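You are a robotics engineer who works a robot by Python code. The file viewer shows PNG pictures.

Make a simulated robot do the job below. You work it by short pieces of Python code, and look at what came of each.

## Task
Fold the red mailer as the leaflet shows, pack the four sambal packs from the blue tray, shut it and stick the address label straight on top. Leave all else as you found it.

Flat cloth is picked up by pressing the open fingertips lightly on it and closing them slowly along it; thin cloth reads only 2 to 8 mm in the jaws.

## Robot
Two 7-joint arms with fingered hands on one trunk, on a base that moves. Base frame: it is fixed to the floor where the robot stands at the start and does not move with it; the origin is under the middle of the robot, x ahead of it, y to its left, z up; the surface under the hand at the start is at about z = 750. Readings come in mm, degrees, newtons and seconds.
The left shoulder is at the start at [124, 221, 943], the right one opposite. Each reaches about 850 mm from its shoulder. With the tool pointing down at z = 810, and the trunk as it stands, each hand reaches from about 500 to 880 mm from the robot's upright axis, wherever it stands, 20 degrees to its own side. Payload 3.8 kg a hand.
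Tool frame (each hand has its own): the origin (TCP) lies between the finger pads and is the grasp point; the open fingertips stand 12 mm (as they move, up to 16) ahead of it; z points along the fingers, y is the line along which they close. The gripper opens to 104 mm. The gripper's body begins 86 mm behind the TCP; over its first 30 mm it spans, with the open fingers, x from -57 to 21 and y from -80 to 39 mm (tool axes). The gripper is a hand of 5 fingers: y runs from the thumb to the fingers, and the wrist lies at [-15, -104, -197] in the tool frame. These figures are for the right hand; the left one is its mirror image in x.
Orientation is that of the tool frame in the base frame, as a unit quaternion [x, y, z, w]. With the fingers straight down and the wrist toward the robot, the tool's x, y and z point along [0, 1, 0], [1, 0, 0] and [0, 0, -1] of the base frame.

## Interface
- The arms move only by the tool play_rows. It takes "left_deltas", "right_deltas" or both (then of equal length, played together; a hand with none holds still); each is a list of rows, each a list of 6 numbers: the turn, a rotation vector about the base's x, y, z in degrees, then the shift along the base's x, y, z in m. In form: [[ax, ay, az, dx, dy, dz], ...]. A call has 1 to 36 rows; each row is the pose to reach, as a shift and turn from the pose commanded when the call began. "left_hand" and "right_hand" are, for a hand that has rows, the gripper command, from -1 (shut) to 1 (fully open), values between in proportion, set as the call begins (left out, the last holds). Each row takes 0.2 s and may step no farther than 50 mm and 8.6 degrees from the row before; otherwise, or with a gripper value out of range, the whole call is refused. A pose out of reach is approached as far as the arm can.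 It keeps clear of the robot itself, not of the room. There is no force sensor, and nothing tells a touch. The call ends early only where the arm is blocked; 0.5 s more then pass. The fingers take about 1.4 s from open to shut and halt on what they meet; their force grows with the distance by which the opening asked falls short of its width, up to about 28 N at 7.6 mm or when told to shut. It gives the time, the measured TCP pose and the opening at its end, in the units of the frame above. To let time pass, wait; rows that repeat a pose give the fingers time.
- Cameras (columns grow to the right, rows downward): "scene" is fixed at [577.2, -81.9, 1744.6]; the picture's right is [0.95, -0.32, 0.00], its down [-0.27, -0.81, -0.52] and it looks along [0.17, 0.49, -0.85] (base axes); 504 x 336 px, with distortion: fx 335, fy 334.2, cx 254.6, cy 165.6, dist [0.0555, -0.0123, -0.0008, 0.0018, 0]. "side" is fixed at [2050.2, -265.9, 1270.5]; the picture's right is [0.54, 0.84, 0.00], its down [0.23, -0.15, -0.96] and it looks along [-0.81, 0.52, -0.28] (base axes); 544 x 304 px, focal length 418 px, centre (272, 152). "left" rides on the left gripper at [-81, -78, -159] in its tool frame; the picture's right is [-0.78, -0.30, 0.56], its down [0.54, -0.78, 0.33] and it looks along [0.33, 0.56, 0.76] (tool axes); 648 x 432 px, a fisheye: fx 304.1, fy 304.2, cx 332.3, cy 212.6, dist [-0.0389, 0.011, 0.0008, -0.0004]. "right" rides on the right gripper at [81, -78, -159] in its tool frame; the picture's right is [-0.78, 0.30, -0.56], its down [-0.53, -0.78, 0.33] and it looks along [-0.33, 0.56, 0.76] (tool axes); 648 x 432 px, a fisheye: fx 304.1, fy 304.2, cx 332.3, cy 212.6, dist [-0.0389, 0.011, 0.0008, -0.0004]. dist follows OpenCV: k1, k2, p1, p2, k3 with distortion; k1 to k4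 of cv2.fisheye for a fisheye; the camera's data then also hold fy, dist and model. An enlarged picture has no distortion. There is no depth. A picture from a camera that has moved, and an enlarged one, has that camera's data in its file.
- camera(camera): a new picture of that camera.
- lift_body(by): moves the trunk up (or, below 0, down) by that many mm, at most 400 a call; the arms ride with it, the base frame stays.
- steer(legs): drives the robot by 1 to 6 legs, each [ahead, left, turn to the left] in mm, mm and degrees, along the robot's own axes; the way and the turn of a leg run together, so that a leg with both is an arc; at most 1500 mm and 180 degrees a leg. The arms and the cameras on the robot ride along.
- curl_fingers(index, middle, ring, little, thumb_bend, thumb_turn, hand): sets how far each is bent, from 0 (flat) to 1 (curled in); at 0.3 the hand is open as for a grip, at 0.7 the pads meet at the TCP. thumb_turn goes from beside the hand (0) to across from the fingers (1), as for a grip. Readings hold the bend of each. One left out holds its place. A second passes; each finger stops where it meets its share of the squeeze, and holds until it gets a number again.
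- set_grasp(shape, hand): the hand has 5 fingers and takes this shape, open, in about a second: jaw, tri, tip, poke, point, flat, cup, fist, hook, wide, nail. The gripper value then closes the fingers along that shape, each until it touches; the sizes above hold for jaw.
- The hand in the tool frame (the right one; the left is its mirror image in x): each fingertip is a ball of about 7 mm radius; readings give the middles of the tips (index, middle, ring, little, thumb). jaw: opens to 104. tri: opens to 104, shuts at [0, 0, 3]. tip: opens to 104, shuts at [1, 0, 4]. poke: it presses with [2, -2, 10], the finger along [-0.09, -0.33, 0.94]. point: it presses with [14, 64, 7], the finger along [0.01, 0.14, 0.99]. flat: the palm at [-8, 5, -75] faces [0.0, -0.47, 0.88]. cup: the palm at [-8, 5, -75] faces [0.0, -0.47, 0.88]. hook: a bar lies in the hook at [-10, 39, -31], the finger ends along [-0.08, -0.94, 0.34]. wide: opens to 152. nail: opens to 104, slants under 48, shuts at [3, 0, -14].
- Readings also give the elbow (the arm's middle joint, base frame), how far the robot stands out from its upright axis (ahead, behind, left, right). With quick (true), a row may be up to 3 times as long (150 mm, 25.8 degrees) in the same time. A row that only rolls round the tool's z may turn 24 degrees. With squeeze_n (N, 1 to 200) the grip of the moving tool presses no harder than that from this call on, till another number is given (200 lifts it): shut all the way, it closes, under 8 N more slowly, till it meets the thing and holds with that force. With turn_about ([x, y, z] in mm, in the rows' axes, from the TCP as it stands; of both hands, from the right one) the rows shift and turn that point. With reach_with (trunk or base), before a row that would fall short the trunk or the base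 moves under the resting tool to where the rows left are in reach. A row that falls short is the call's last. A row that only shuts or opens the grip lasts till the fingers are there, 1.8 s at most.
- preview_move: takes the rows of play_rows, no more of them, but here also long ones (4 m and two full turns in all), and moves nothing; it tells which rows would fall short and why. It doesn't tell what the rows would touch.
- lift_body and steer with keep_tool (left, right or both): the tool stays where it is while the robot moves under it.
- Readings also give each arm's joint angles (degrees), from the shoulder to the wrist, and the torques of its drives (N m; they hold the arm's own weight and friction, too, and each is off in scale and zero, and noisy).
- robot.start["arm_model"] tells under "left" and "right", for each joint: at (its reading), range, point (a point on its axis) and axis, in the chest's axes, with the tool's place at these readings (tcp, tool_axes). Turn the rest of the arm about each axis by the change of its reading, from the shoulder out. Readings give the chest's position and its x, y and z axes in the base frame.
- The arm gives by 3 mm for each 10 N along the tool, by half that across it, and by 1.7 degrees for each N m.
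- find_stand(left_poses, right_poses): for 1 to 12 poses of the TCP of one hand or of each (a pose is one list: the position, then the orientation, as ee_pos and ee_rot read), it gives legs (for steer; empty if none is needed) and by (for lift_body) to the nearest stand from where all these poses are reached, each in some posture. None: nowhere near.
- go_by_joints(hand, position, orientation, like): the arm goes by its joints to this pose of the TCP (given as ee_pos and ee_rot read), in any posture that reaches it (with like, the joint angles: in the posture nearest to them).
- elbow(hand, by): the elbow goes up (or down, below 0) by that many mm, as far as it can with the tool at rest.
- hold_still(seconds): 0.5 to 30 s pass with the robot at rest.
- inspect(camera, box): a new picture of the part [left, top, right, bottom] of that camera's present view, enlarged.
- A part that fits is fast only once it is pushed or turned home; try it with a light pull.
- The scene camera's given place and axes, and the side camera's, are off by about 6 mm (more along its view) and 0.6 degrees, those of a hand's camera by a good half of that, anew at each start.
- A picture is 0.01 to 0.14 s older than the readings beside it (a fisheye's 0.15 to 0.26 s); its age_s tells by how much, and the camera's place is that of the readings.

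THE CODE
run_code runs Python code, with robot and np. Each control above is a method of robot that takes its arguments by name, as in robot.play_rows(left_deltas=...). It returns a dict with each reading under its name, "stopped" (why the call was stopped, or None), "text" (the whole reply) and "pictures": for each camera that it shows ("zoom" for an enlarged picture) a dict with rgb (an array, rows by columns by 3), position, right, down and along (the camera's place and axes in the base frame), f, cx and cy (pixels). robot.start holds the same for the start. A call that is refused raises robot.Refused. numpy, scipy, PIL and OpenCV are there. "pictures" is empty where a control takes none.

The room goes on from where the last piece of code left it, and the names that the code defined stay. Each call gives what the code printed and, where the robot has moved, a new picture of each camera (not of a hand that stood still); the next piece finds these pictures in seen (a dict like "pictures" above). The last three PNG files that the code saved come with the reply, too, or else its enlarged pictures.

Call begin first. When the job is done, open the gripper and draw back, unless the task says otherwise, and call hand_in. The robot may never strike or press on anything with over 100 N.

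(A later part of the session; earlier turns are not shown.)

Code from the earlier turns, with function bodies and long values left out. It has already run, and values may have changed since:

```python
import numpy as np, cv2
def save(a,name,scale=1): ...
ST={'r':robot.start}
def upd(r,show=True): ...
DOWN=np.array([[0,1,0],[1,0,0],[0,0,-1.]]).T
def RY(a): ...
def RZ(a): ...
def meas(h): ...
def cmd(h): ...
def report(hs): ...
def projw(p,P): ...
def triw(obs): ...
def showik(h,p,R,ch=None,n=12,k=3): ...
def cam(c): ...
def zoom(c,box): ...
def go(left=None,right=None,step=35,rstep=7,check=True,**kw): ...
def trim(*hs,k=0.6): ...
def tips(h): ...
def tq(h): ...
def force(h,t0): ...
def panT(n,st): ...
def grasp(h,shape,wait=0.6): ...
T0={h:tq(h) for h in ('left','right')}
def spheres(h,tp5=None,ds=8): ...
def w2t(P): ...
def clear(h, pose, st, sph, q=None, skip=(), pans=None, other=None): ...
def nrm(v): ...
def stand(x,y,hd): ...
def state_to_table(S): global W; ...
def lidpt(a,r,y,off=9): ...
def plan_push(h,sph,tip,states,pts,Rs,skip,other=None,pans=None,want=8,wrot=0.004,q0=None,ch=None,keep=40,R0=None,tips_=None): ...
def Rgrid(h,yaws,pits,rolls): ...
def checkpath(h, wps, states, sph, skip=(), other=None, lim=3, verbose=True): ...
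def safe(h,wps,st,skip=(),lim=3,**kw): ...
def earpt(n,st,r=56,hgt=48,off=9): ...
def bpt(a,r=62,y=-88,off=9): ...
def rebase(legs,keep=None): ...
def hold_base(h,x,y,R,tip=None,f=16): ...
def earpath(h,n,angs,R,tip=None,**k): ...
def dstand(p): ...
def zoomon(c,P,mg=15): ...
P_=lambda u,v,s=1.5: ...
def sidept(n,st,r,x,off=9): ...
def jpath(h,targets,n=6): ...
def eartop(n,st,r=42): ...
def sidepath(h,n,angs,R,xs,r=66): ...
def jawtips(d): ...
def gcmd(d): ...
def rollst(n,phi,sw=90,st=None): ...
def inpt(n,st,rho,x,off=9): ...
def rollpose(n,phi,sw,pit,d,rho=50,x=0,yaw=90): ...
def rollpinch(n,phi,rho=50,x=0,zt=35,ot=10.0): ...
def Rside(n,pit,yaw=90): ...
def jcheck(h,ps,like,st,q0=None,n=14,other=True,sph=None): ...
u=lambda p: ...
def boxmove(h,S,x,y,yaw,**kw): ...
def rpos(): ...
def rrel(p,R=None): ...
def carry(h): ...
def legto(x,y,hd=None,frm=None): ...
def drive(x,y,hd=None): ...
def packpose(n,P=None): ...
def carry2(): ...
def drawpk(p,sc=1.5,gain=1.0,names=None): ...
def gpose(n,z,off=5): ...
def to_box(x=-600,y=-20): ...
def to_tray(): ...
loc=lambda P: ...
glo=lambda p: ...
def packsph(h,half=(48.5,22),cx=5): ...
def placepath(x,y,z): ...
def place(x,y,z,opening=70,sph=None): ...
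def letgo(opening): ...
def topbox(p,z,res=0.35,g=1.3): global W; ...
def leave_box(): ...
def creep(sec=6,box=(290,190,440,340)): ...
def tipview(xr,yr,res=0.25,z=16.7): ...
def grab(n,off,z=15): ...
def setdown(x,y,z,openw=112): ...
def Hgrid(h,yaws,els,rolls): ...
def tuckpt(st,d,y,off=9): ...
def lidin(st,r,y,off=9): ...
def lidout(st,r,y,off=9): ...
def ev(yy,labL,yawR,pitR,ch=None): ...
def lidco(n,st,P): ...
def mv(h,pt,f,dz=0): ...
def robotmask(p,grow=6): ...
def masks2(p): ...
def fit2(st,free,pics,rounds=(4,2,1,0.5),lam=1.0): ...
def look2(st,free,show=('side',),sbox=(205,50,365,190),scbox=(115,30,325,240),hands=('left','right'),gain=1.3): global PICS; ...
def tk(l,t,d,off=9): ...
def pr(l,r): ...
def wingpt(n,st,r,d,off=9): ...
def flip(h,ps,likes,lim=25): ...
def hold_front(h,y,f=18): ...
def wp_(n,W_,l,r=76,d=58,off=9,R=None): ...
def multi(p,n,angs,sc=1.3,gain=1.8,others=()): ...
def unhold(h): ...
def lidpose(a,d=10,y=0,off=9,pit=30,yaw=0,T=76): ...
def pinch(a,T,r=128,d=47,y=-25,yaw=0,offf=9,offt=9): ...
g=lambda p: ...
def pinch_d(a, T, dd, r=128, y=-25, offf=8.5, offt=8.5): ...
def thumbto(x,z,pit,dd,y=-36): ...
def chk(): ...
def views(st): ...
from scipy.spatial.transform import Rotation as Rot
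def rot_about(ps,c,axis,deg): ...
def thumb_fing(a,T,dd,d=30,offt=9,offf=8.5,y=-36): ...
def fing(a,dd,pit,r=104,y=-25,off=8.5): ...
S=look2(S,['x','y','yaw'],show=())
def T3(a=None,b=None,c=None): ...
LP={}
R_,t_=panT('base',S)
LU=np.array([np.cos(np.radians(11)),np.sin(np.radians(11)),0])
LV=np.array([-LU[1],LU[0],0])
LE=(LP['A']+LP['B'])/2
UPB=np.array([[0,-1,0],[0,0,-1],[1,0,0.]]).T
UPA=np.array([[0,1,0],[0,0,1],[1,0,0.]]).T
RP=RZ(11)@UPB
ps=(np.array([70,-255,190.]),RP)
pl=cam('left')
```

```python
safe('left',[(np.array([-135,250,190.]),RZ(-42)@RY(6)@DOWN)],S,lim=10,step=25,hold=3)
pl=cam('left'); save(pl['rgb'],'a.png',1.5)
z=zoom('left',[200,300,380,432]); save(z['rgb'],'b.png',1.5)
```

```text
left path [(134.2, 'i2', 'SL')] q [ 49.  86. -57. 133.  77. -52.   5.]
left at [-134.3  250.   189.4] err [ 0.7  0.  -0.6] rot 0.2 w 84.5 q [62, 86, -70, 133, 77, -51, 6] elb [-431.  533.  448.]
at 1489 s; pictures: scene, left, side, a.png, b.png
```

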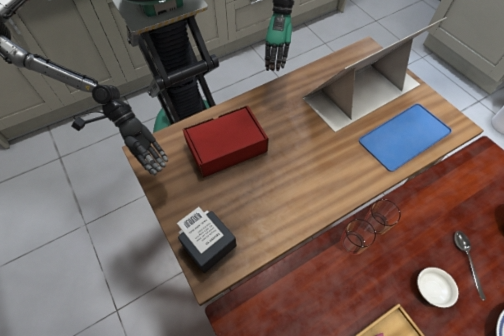

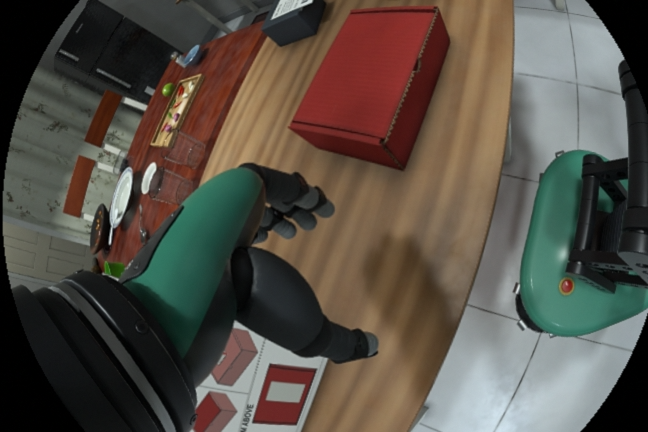

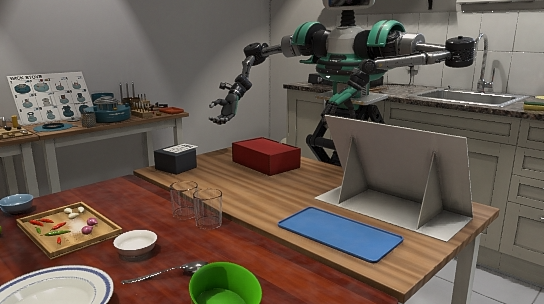

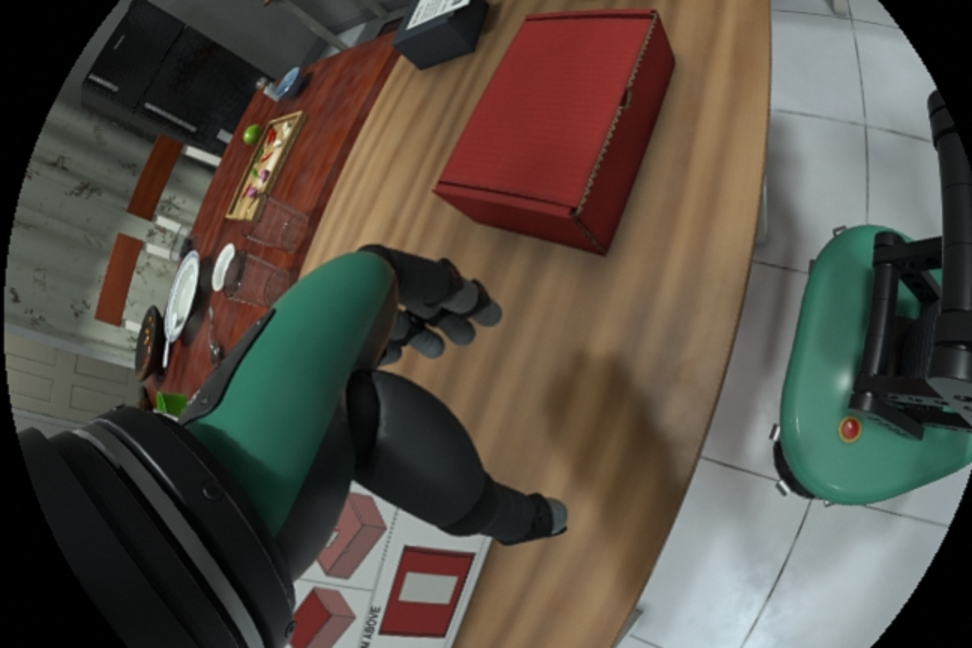

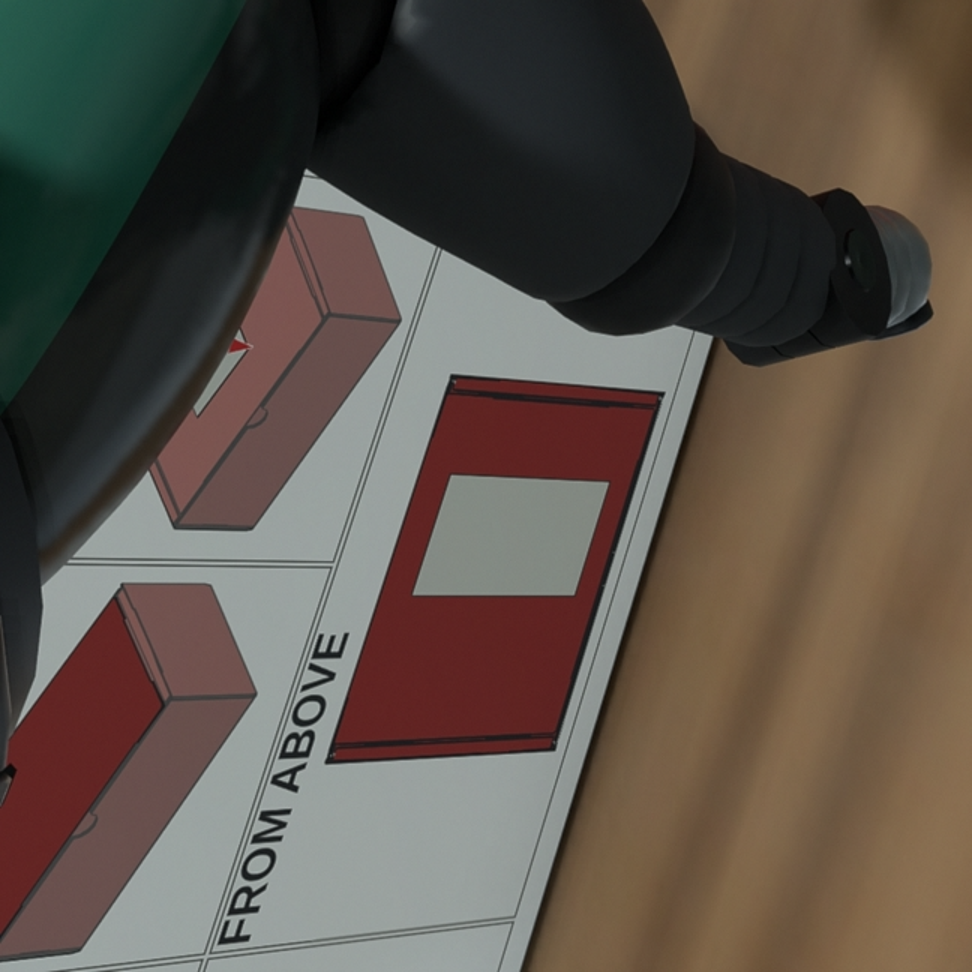

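```python
import cv2
Hm=cv2.getPerspectiveTransform(np.float32([[451,375],[664,393],[555,750],[326,763]]),np.float32([[78,-119.5],[-79.5,-119.5],[-79.5,119.5],[78,119.5]]))
q=cv2.perspectiveTransform(np.float32([[[450,475],[610,481],[575,596],[413,595]]]),Hm)[0]; print(q.round(1),q.mean(0))
ims=[]
for sh in ('tri','tip'):
    grasp('right',sh,0.6)
    go(right=(None,None),rh=gcmd(50),hold=4,quiet=True,squeeze_n=12); print(sh,'50',ST['r']['right_fingertips'],ST['r']['right_bend'])
    go(right=(None,None),rh=-1,hold=5,quiet=True); print(sh,'shut',ST['r']['right_fingertips'],ST['r']['right_bend'])
    ims.append(np.clip(zoom('side',[200,70,260,130])['rgb']*1.6,0,255).astype('uint8'))
save(np.hstack(ims),'a.png',1.3)
```

```text
[[ 57.2 -57.5]
 [-58.6 -58.5]
 [-58.9  18. ]
 [ 56.3  17.7]] [ -1.  -20.1]
right tri [[8.8, 57.7, 2.7], [-8.6, 59.6, 3.8], [-25.0, -7.3, -55.1], [-36.7, -8.3, -61.6], [-0.2, -59.1, 2.2]] [0.3, 0.3, 0.95, 0.96, 0.34, 0.97]
tri 50 [[8.4, 25.3, 4.2], [-9.2, 24.5, 3.7], [-25.0, -7.3, -55.1], [-36.6, -8.5, -62.7], [-0.5, -24.9, 2.9]] [0.56, 0.57, 0.95, 0.96, 0.56, 1.0]
tri shut [[10.1, 2.0, 3.6], [-10.0, 1.1, 3.3], [-24.7, -6.9, -64.1], [-37.4, -6.3, -68.3], [0.4, -4.4, 2.2]] [0.71, 0.71, 1.0, 1.0, 0.71, 1.0]
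right tip [[-0.4, 55.3, 3.2], [-9.6, -3.7, -47.4], [-25.0, -6.8, -56.9], [-36.3, -8.6, -62.8], [0.1, -57.7, 0.3]] [0.32, 0.93, 0.95, 0.97, 0.35, 0.97]
tip 50 [[0.6, 25.4, 3.6], [-9.1, -3.9, -47.0], [-24.7, -7.0, -53.9], [-37.0, -8.1, -62.5], [-0.2, -26.7, 3.0]] [0.56, 0.93, 0.95, 0.96, 0.55, 1.0]
tip shut [[2.1, 3.3, 3.2], [-8.9, -3.1, -56.0], [-24.4, -7.3, -64.2], [-34.6, -7.9, -69.7], [-0.9, -5.8, 2.6]] [0.7, 0.99, 1.0, 1.0, 0.7, 1.0]
at 1503 s; pictures: scene, right, side, a.png
```

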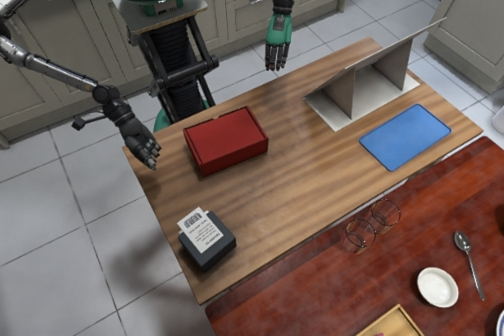

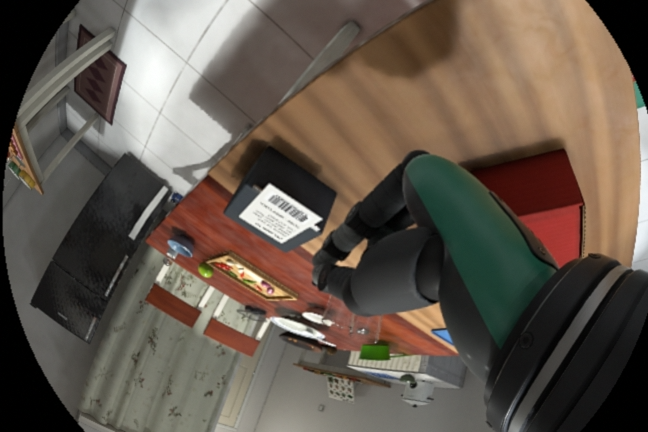

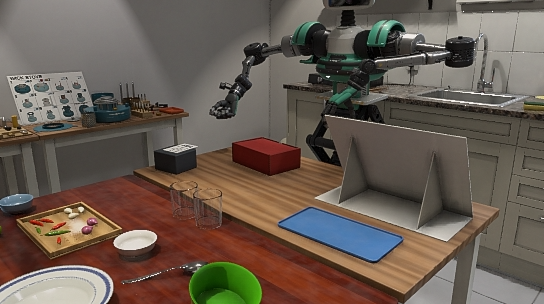

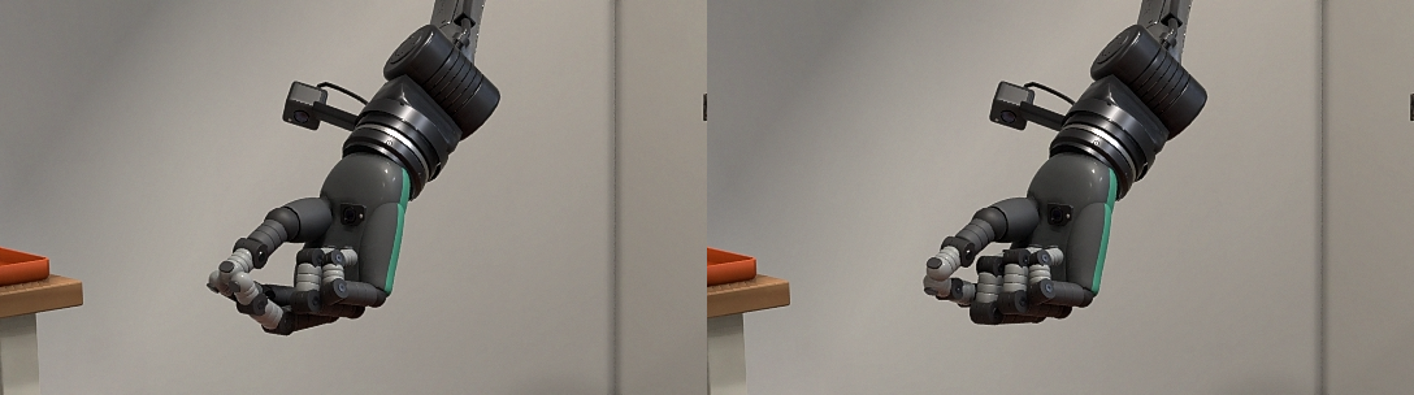

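```python
grasp('right','tri',0.6)
go(right=(None,None),rh=gcmd(42),hold=4,quiet=True,squeeze_n=10)
w=[(LE-LU*75+[0,0,45],RP),(LE-LU*55+[0,0,5],RP),(LE-LU*30+[0,0,0.5],RP)]
safe('right',w,S,lim=5,step=15,hold=2)
trim('right'); upd(robot.hold_still(seconds=0.5)); report(['right'])
zd=zoom('side',[150,125,225,185]); zr=zoom('right',[215,170,395,350]); zs=zoom('scene',[140,160,240,270])
def mark(p,P,sc=1.0,col=(0,255,0),gain=1.0):
    im=cv2.resize(np.clip(p['rgb']*gain,0,255).astype('uint8'),None,fx=sc,fy=sc,interpolation=cv2.INTER_CUBIC)
    for q in np.atleast_2d(projw(p,np.array(P))): cv2.drawMarker(im,(int(round((q[0]+.5)*sc-.5)),int(round((q[1]+.5)*sc-.5))),col,cv2.MARKER_CROSS,12,1)
    return im
PP=np.vstack([[LP[k] for k in 'ABCD'],tips('right')[[0,1,4]],[LE+LU*12.5]])
save(mark(zd,PP,1.6,gain=1.3),'a.png'); save(mark(zr,PP,1.4),'b.png'); save(mark(zs,PP,1.4),'c.png')
print(tips('right').round(1))
```

```text
right tri [[8.1, 57.4, 3.8], [-7.7, 58.2, 3.7], [-25.8, -7.2, -54.8], [-36.7, -8.3, -62.4], [-1.1, -60.6, 2.8]] [0.31, 0.3, 0.95, 0.96, 0.33, 0.97]
right path [(63.7, 'i2', 'printer'), (30.4, 'm0', 'table'), (14.7, 'i2', 'printer')] q [  60.   48.  -89.   78.   12.  -22. -107.]
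right at [ 166.  -232.7   76.1] err [ 1.7 -0.  -0.2] rot 0.2 w 27.9 q [58, 48, -85, 77, 14, -22, -112] elb [-285. -393.  335.]
right at [ 166.  -232.6   76. ] err [ 0.7  0.1 -0.2] rot 0.2 w 27.9 q [58, 48, -86, 77, 14, -22, -112] elb [-286. -393.  334.]
[[ 172.  -240.5   55.6]
 [ 168.7 -224.3   55.2]
 [ 107.3 -217.8   83.4]
 [  98.3 -209.3   84. ]
 [ 169.6 -232.6   98.1]]
at 1510 s; pictures: scene, right, side, a.png, b.png, c.png
```

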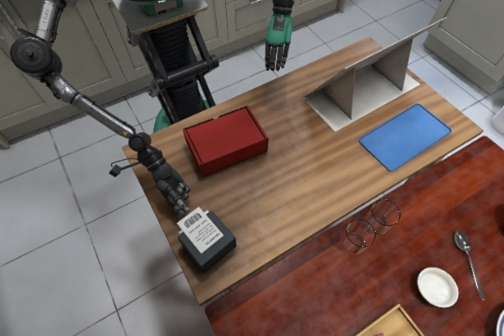

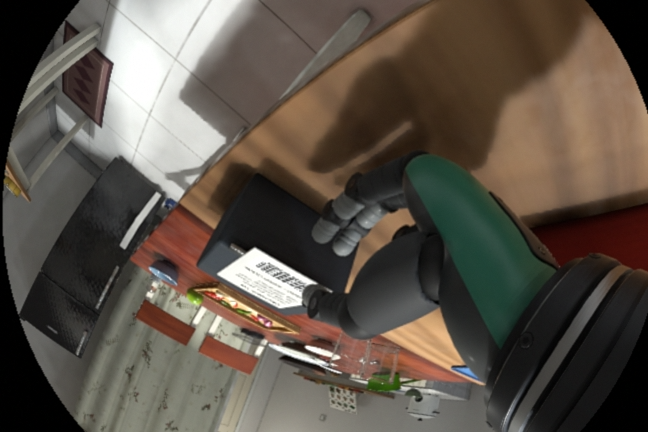

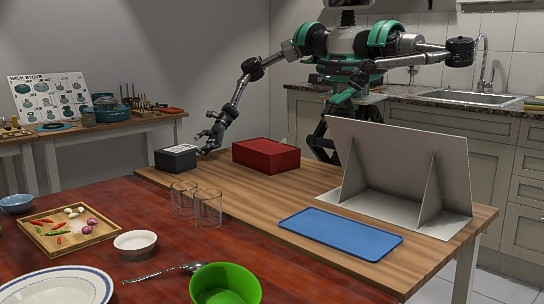

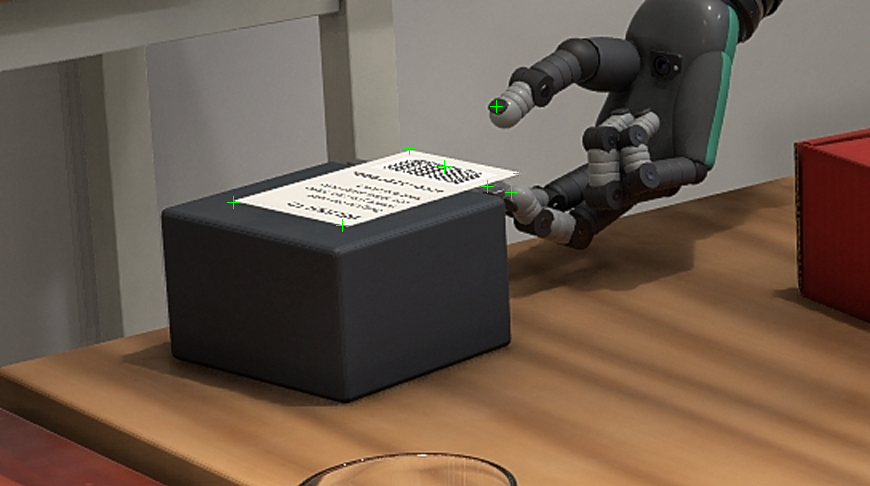

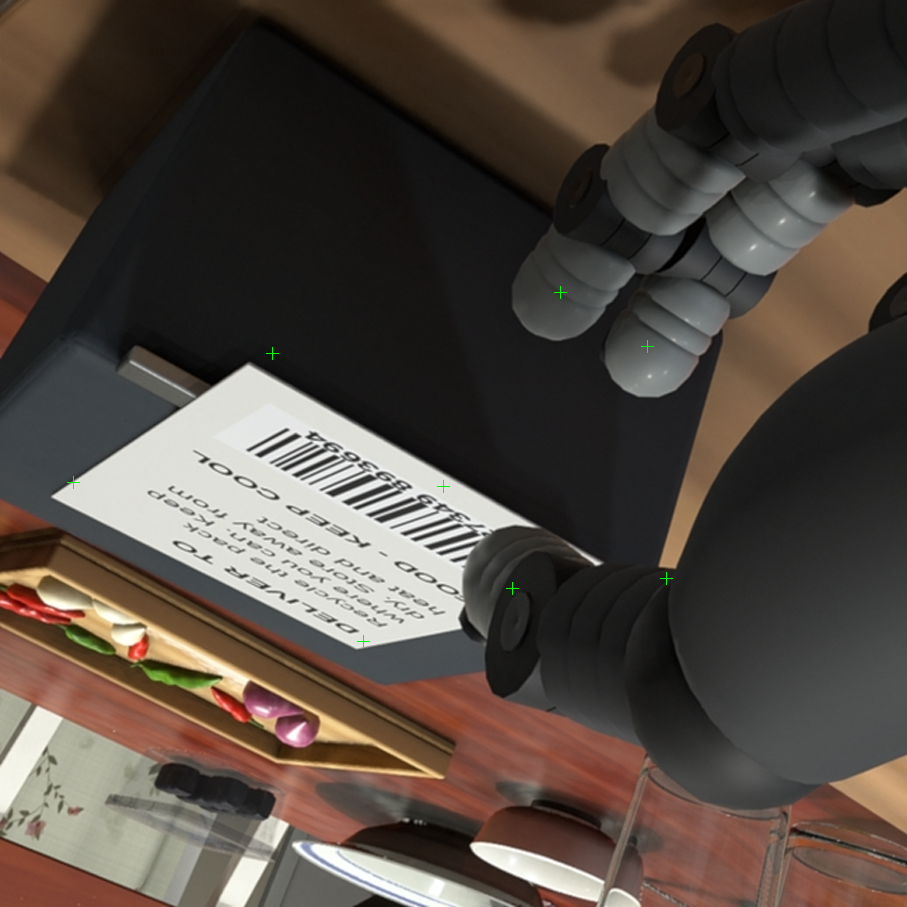

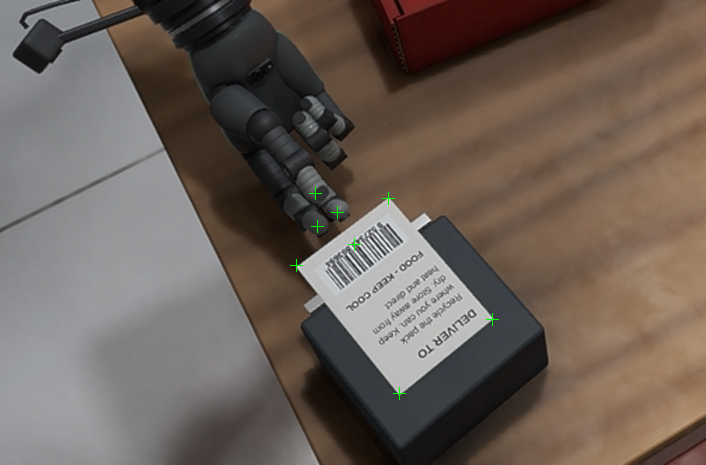

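```python
d0=cmd('right')[0]-meas('right')[0]
go(right=(None,None),rh=gcmd(34),hold=2,quiet=True)
tg=LE+LU*9.5+[0,0,2.3]-LV*1.0
go(right=[(tg-LU*25+d0,RP),(tg+d0,RP)],step=5,hold=3)
print(((meas('right')[0]-LE)@np.array([LU,LV,[0,0,1]]).T).round(1))
zd=zoom('side',[165,130,220,170]); zr=zoom('right',[235,170,395,330]); zs=zoom('scene',[160,185,225,245])
PP=np.vstack([[LP[k] for k in 'ABCD'],tips('right')[[0,1,4]]])
save(mark(zd,PP,1.6,gain=1.3),'a.png'); save(mark(zr,PP,1.4),'b.png'); save(mark(zs,PP,1.6),'c.png')
```

```text
right at [ 202.5 -226.4   78.3] err [-0.1 -0.2  0. ] rot 0.2 w 18.0 q [63, 41, -90, 67, 22, -18, -116] elb [-259. -366.  340.]
[ 8.7 -1.1  2.5]
at 1514 s; pictures: scene, right, side, a.png, b.png, c.png
```

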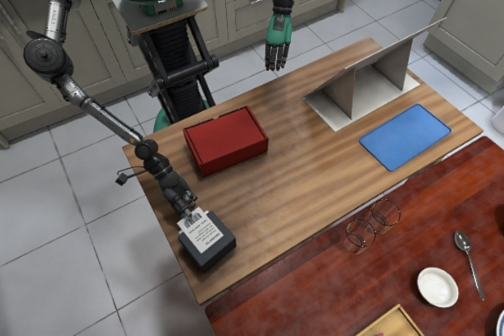

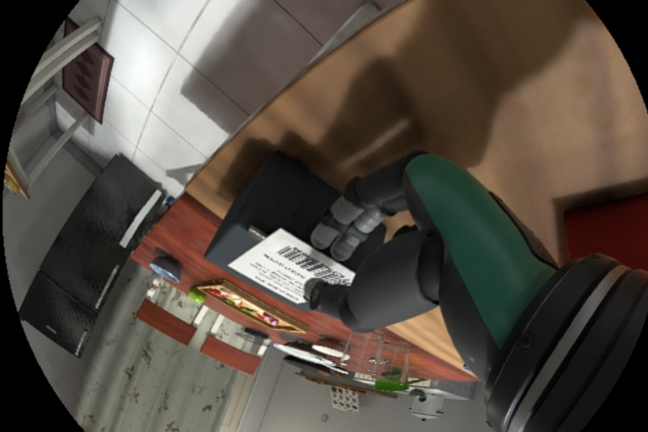

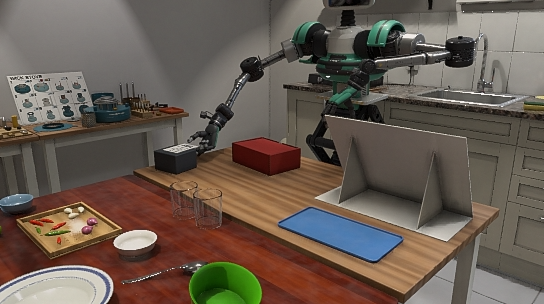

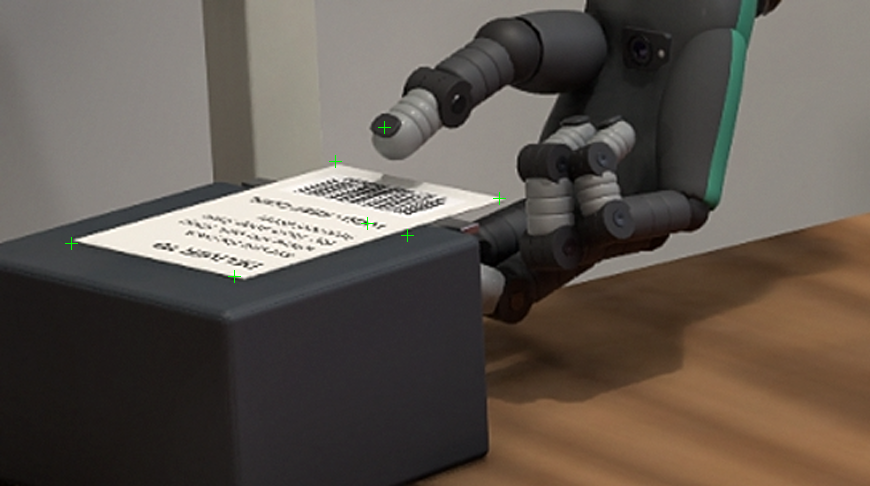

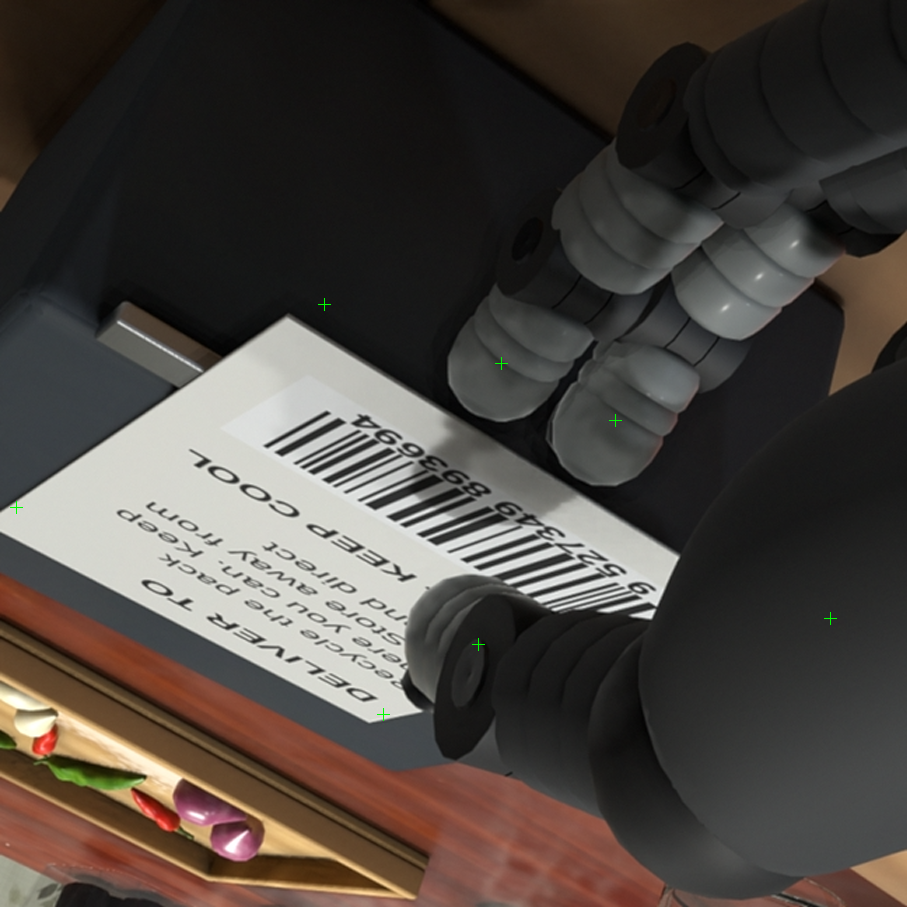

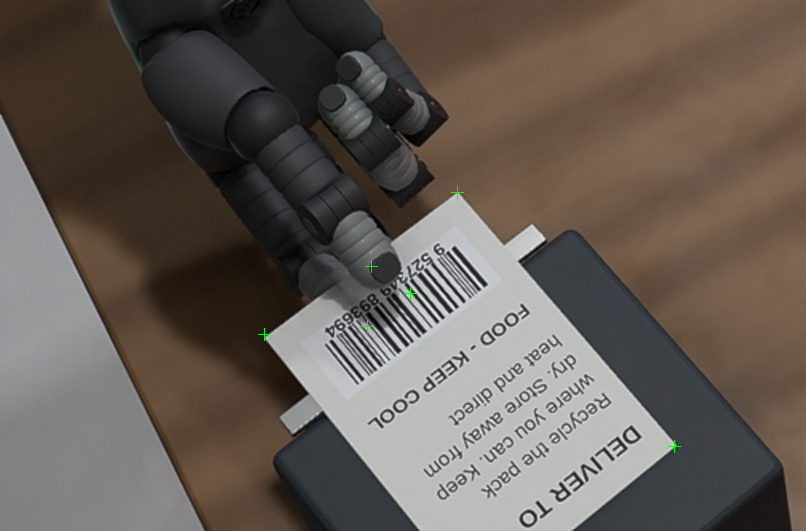

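```python
go(right=(cmd('right')[0]+LU*2.0,None),step=2,hold=1,quiet=True)
T0['right']=tq('right')
go(right=(None,None),rh=gcmd(24),hold=2,quiet=True,squeeze_n=9)
go(right=(None,None),rh=-1,hold=6,squeeze_n=9)
print(ST['r']['right_fingertips'],ST['r']['right_bend'],force('right',T0['right']))
zd=zoom('side',[160,130,220,170]); zr=zoom('right',[215,170,395,330]); zs=zoom('scene',[160,185,240,265])
PP=np.vstack([[LP[k] for k in 'ABCD']])
save(mark(zd,PP,1.6,gain=1.3),'a.png'); save(mark(zr,PP,1.4),'b.png'); save(mark(zs,PP,1.6),'c.png')
```

```text
right at [ 205.4 -225.7   78.3] err [0.9 0.1 0. ] rot 0.2 w 0.0 q [64, 41, -90, 66, 23, -18, -116] elb [-258. -369.  338.]
[[8.2, 3.4, 3.8], [-9.3, 3.1, 3.2], [-24.3, -5.4, -64.7], [-37.2, -5.9, -70.2], [0.0, -7.2, 2.3]] [0.7, 0.71, 1.0, 1.0, 0.7, 1.0] [-1.1 -0.4  1.4]
at 1517 s; pictures: scene, right, side, a.png, b.png, c.png
```

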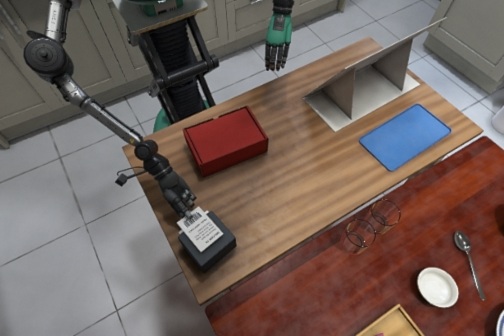

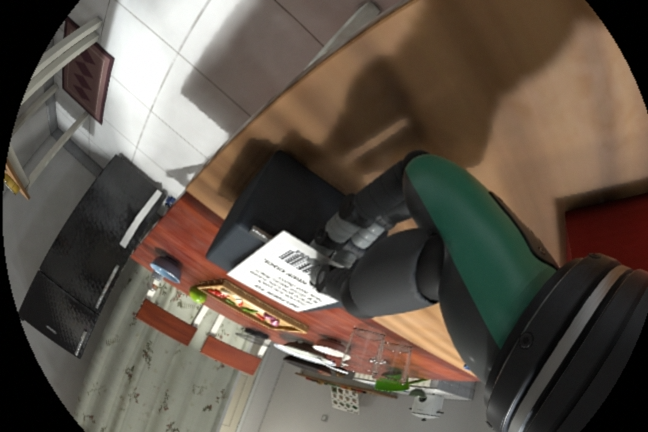

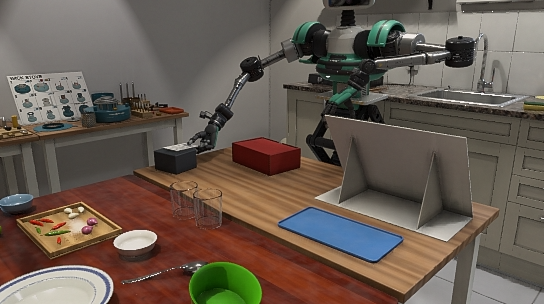

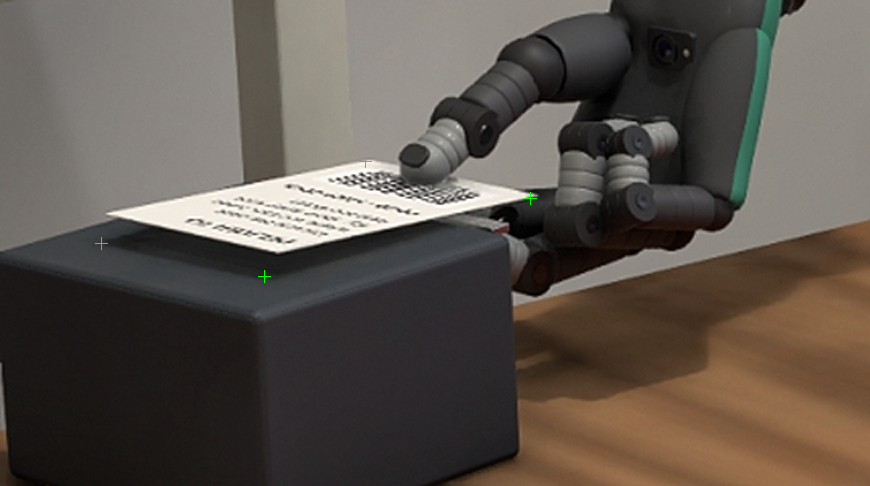

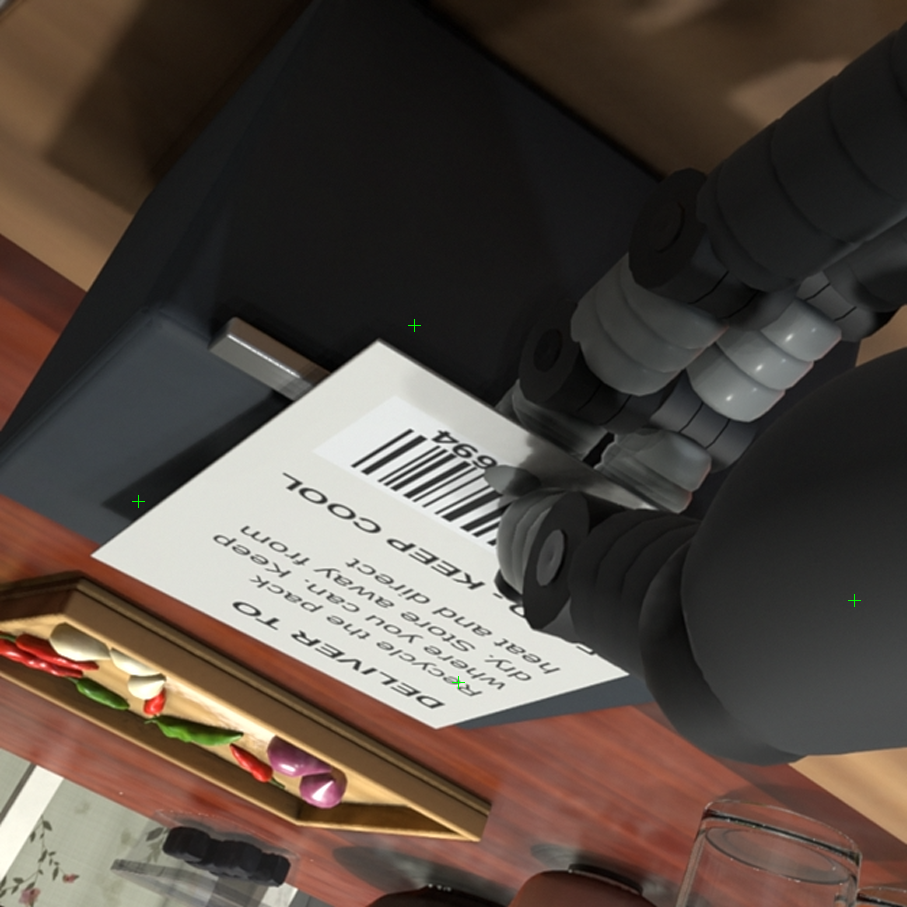

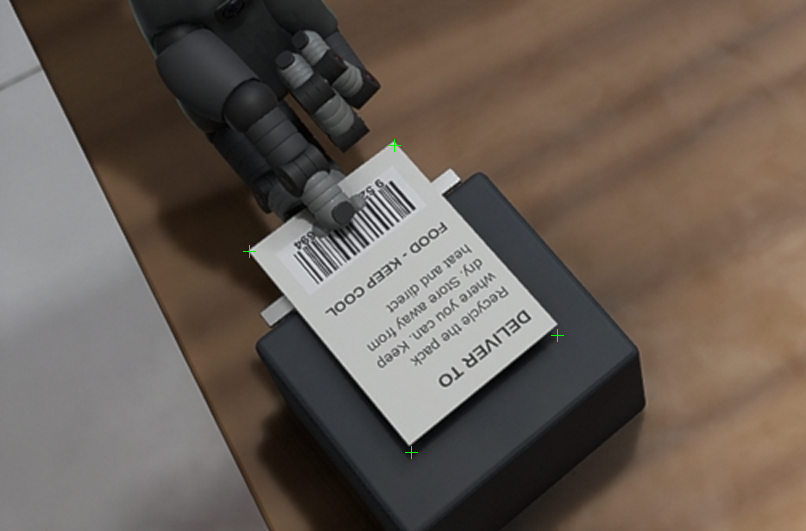

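```python
p,R=cmd('right')
go(right=[(p+[0,0,8]-LU*3,R),(p+[0,0,30]-LU*25,R),(p+[0,0,70]-LU*70,R)],step=6,hold=3)
print(ST['r']['right_fingertips'],force('right',T0['right']))
zd=zoom('side',[165,110,235,165]); zr=zoom('right',[215,190,395,350]); zs=zoom('scene',[150,160,230,240])
save(np.clip(zd['rgb']*1.2,0,255).astype('uint8'),'a.png',1.6); save(zr['rgb'],'b.png',1.4); save(zs['rgb'],'c.png',1.6)
```

```text
right at [ 134.6 -237.6  148.5] err [-1.2  1.6  0.2] rot 0.2 w 0.0 q [66, 60, -88, 96, 22, -30, -114] elb [-311. -435.  381.]
[[8.2, 3.4, 3.8], [-9.3, 3.1, 3.2], [-25.1, -4.9, -66.5], [-37.2, -5.9, -70.2], [0.0, -7.2, 2.3]] [ 3.3 -0.3  0.8]
at 1522 s; pictures: scene, right, side, a.png, b.png, c.png
```

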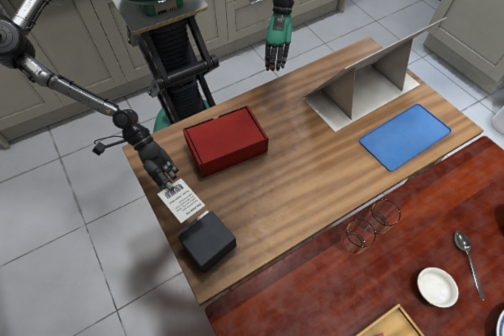

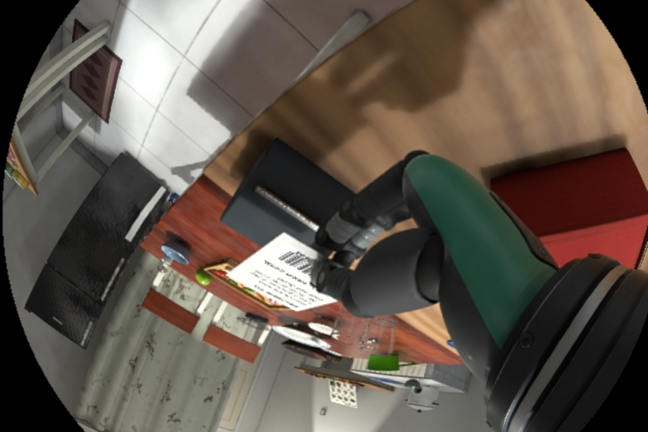

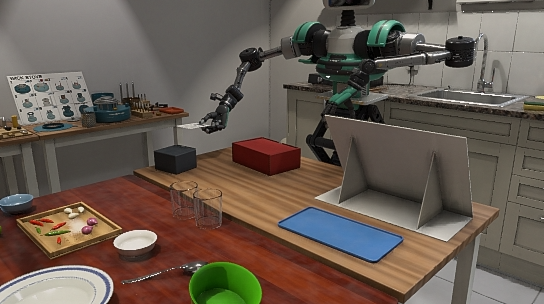

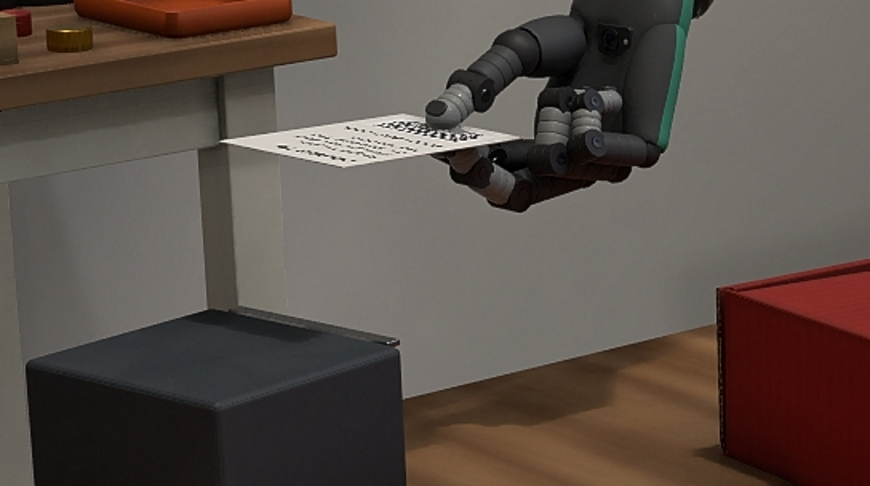

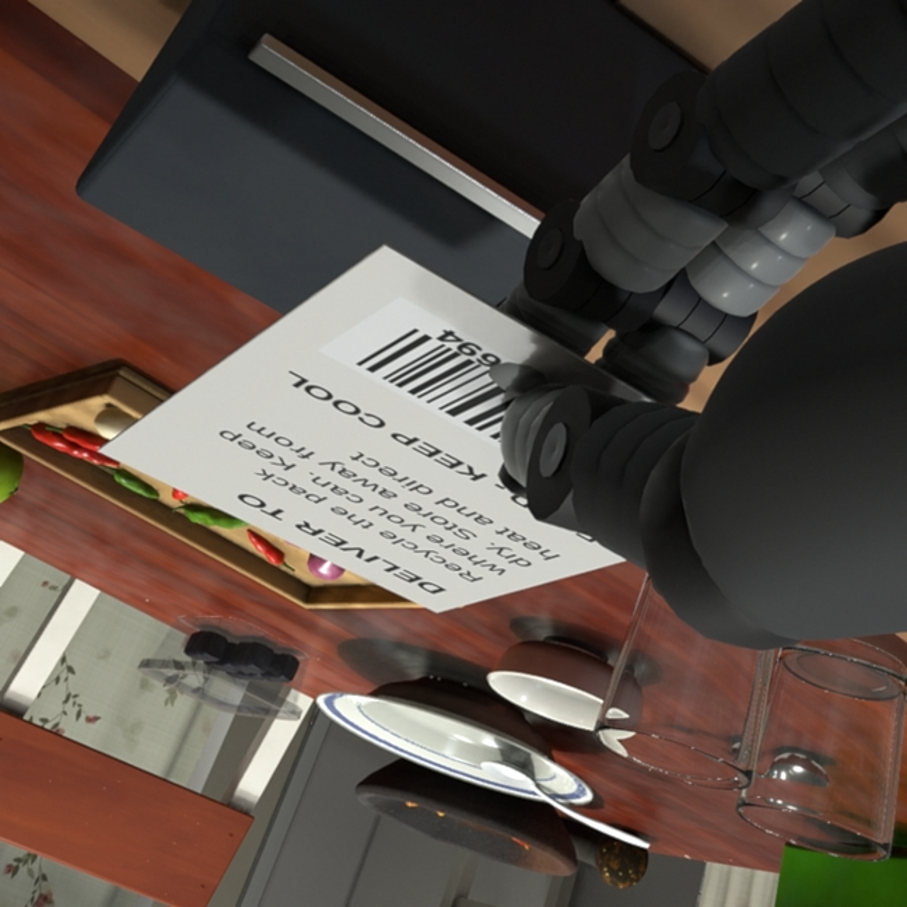

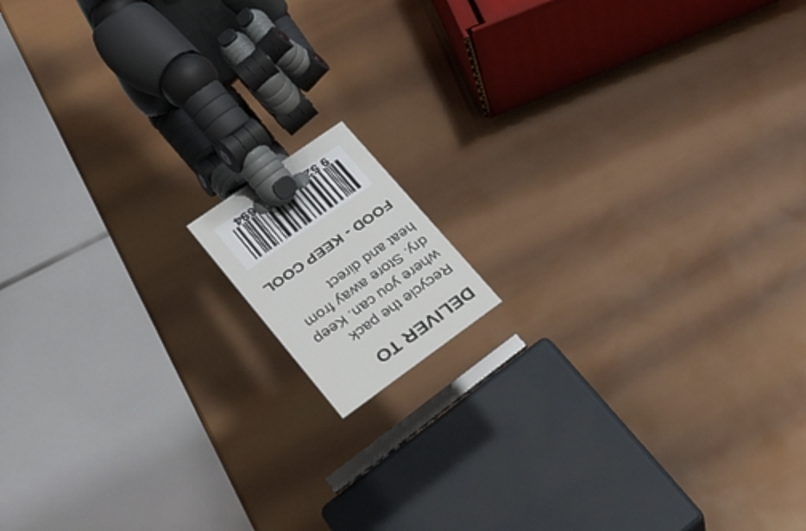

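```python
def T3(a=None,b=None,c=None):
    obs=[]
    if a: obs.append((zs,(np.array(a)+.5)/1.6-.5))
    if b: obs.append((zd,(np.array(b)+.5)/1.6-.5))
    if c: obs.append((zr,(np.array(c)+.5)/1.4-.5))
    return triw(obs)
p,R=meas('right'); LT={}
for k,v in {'A':((342,121),(524,139),None),'B':((186,225),(404,114),(385,245)),'C':((502,301),(343,167),(438,612)),'D':((343,418),(219,141),(101,451))}.items():
    r=T3(*v); LT[k]=(r[0]-p)@R; print(k,r,LT[k].round(1))
from scipy.optimize import least_squares
LM=np.array([[-37.5,0,0],[37.5,0,0],[-37.5,0,114],[37.5,0,114.]])  # A,B,C,D in label frame
def rigid(P,Q):
    a,b=P.mean(0),Q.mean(0); U,_,Vt=np.linalg.svd((P-a).T@(Q-b)); Rr=(U@np.diag([1,1,np.linalg.det(U@Vt)])@Vt).T; return Rr,b-Rr@a
RL,tL=rigid(LM,np.array([LT[k] for k in 'ABCD'])); print(np.degrees(Rot.from_matrix(RL).as_rotvec()).round(1),tL.round(1))
def labelpose(th,far=(57,-20,81.6),yaw=0):
    Rl=R_@RZ(yaw)@RY(th)@UPB; o=g(far)-Rl@np.array([0,0,114.]); Rt=Rl@RL.T; return (o-Rt@tL,Rt)
spT=spheres('right',np.array(ST['r']['right_fingertips'])*[1,1,1])
for th in (18,22,25): ps=labelpose(th); print(th,ps[0].round(1),clear('right',ps,S,spT)[:3])
```

```text
A (array([ 116.6, -201. ,  145.3]), [0.1, 0.1]) [-39.4   3.4 -10.6]
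B (array([ 132.6, -275.6,  149.6]), [0.5, 3.0, 3.1]) [36.9 -1.2 -9.3]
C (array([ 229.6, -179.4,  155.6]), [0.2, 2.7, 2.8]) [-38.8  -7.2 104.4]
D (array([ 243.7, -253.8,  157.2]), [0.2, 2.7, 2.7]) [ 36.9  -9.1 103.9]
[ 4.6  0.  -2.4] [-1.   1.  -9.7]
18 [-47.4 -24.6 114. ] [(17.2, 'm0', 'F'), (19.6, 'm1', 'T'), (19.6, 'm1', 'lid')]
22 [-44.9 -24.7 120.9] [(26.4, 'm0', 'F'), (28.3, 'm1', 'lid'), (28.4, 'm0', 'T')]
25 [-42.8 -24.9 125.9] [(33.4, 'm0', 'F'), (34.0, 'm1', 'lid'), (35.2, 'm0', 'T')]
at 1522 s; pictures: none, as the robot has not moved
```

```python
TH=16
ps=labelpose(TH,far=(57,-20,81.6+20))
p,R=cmd('right')
w=[(np.array([70,-190,180.]),RZ(6)@RY(5)@UPB),(ps[0]+[10,-30,35],ps[1]),ps]
safe('right',w,S,lim=8,step=14,rstep=3,hold=3)
trim('right'); upd(robot.hold_still(seconds=0.5)); report(['right'])
print(ST['r']['right_fingertips'])
zd=zoom('side',[225,110,315,180]); zr=zoom('right',[190,170,410,370]); zs=zoom('scene',[175,95,280,185])
p,R=meas('right'); LW=(LM@RL.T+tL)@R.T+p
CB=np.array([g([x,y,81]) for x in (-79,78) for y in (-119.5,119.5)])
save(mark(zd,np.vstack([LW,CB]),1.8,gain=1.2),'a.png'); save(mark(zr,np.vstack([LW,CB]),1.4),'b.png'); save(mark(zs,np.vstack([LW,CB]),2),'c.png')
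```

```text
right path [(76.6, 'l0', 'PR'), (64.2, 'm0', 'PR'), (32.2, 'm0', 'F')] q [ 64.  32. -91. 118.  27. -86. -85.]
right at [-48.5 -24.1 130.1] err [ 0.   0.4 -0.4] rot 0.3 w 0.0 q [63, 32, -90, 118, 26, -87, -86] elb [-240. -330.  324.]
right at [-48.4 -24.2 130.2] err [ 0.1  0.  -0.1] rot 0.1 w 0.0 q [63, 32, -90, 118, 26, -87, -86] elb [-240. -330.  324.]
[[8.2, 3.4, 3.8], [-9.3, 3.1, 3.2], [-25.1, -4.9, -66.5], [-37.2, -5.9, -70.2], [-1.4, -7.3, 3.4]]
at 1528 s; pictures: scene, right, side, a.png, b.png, c.png
```

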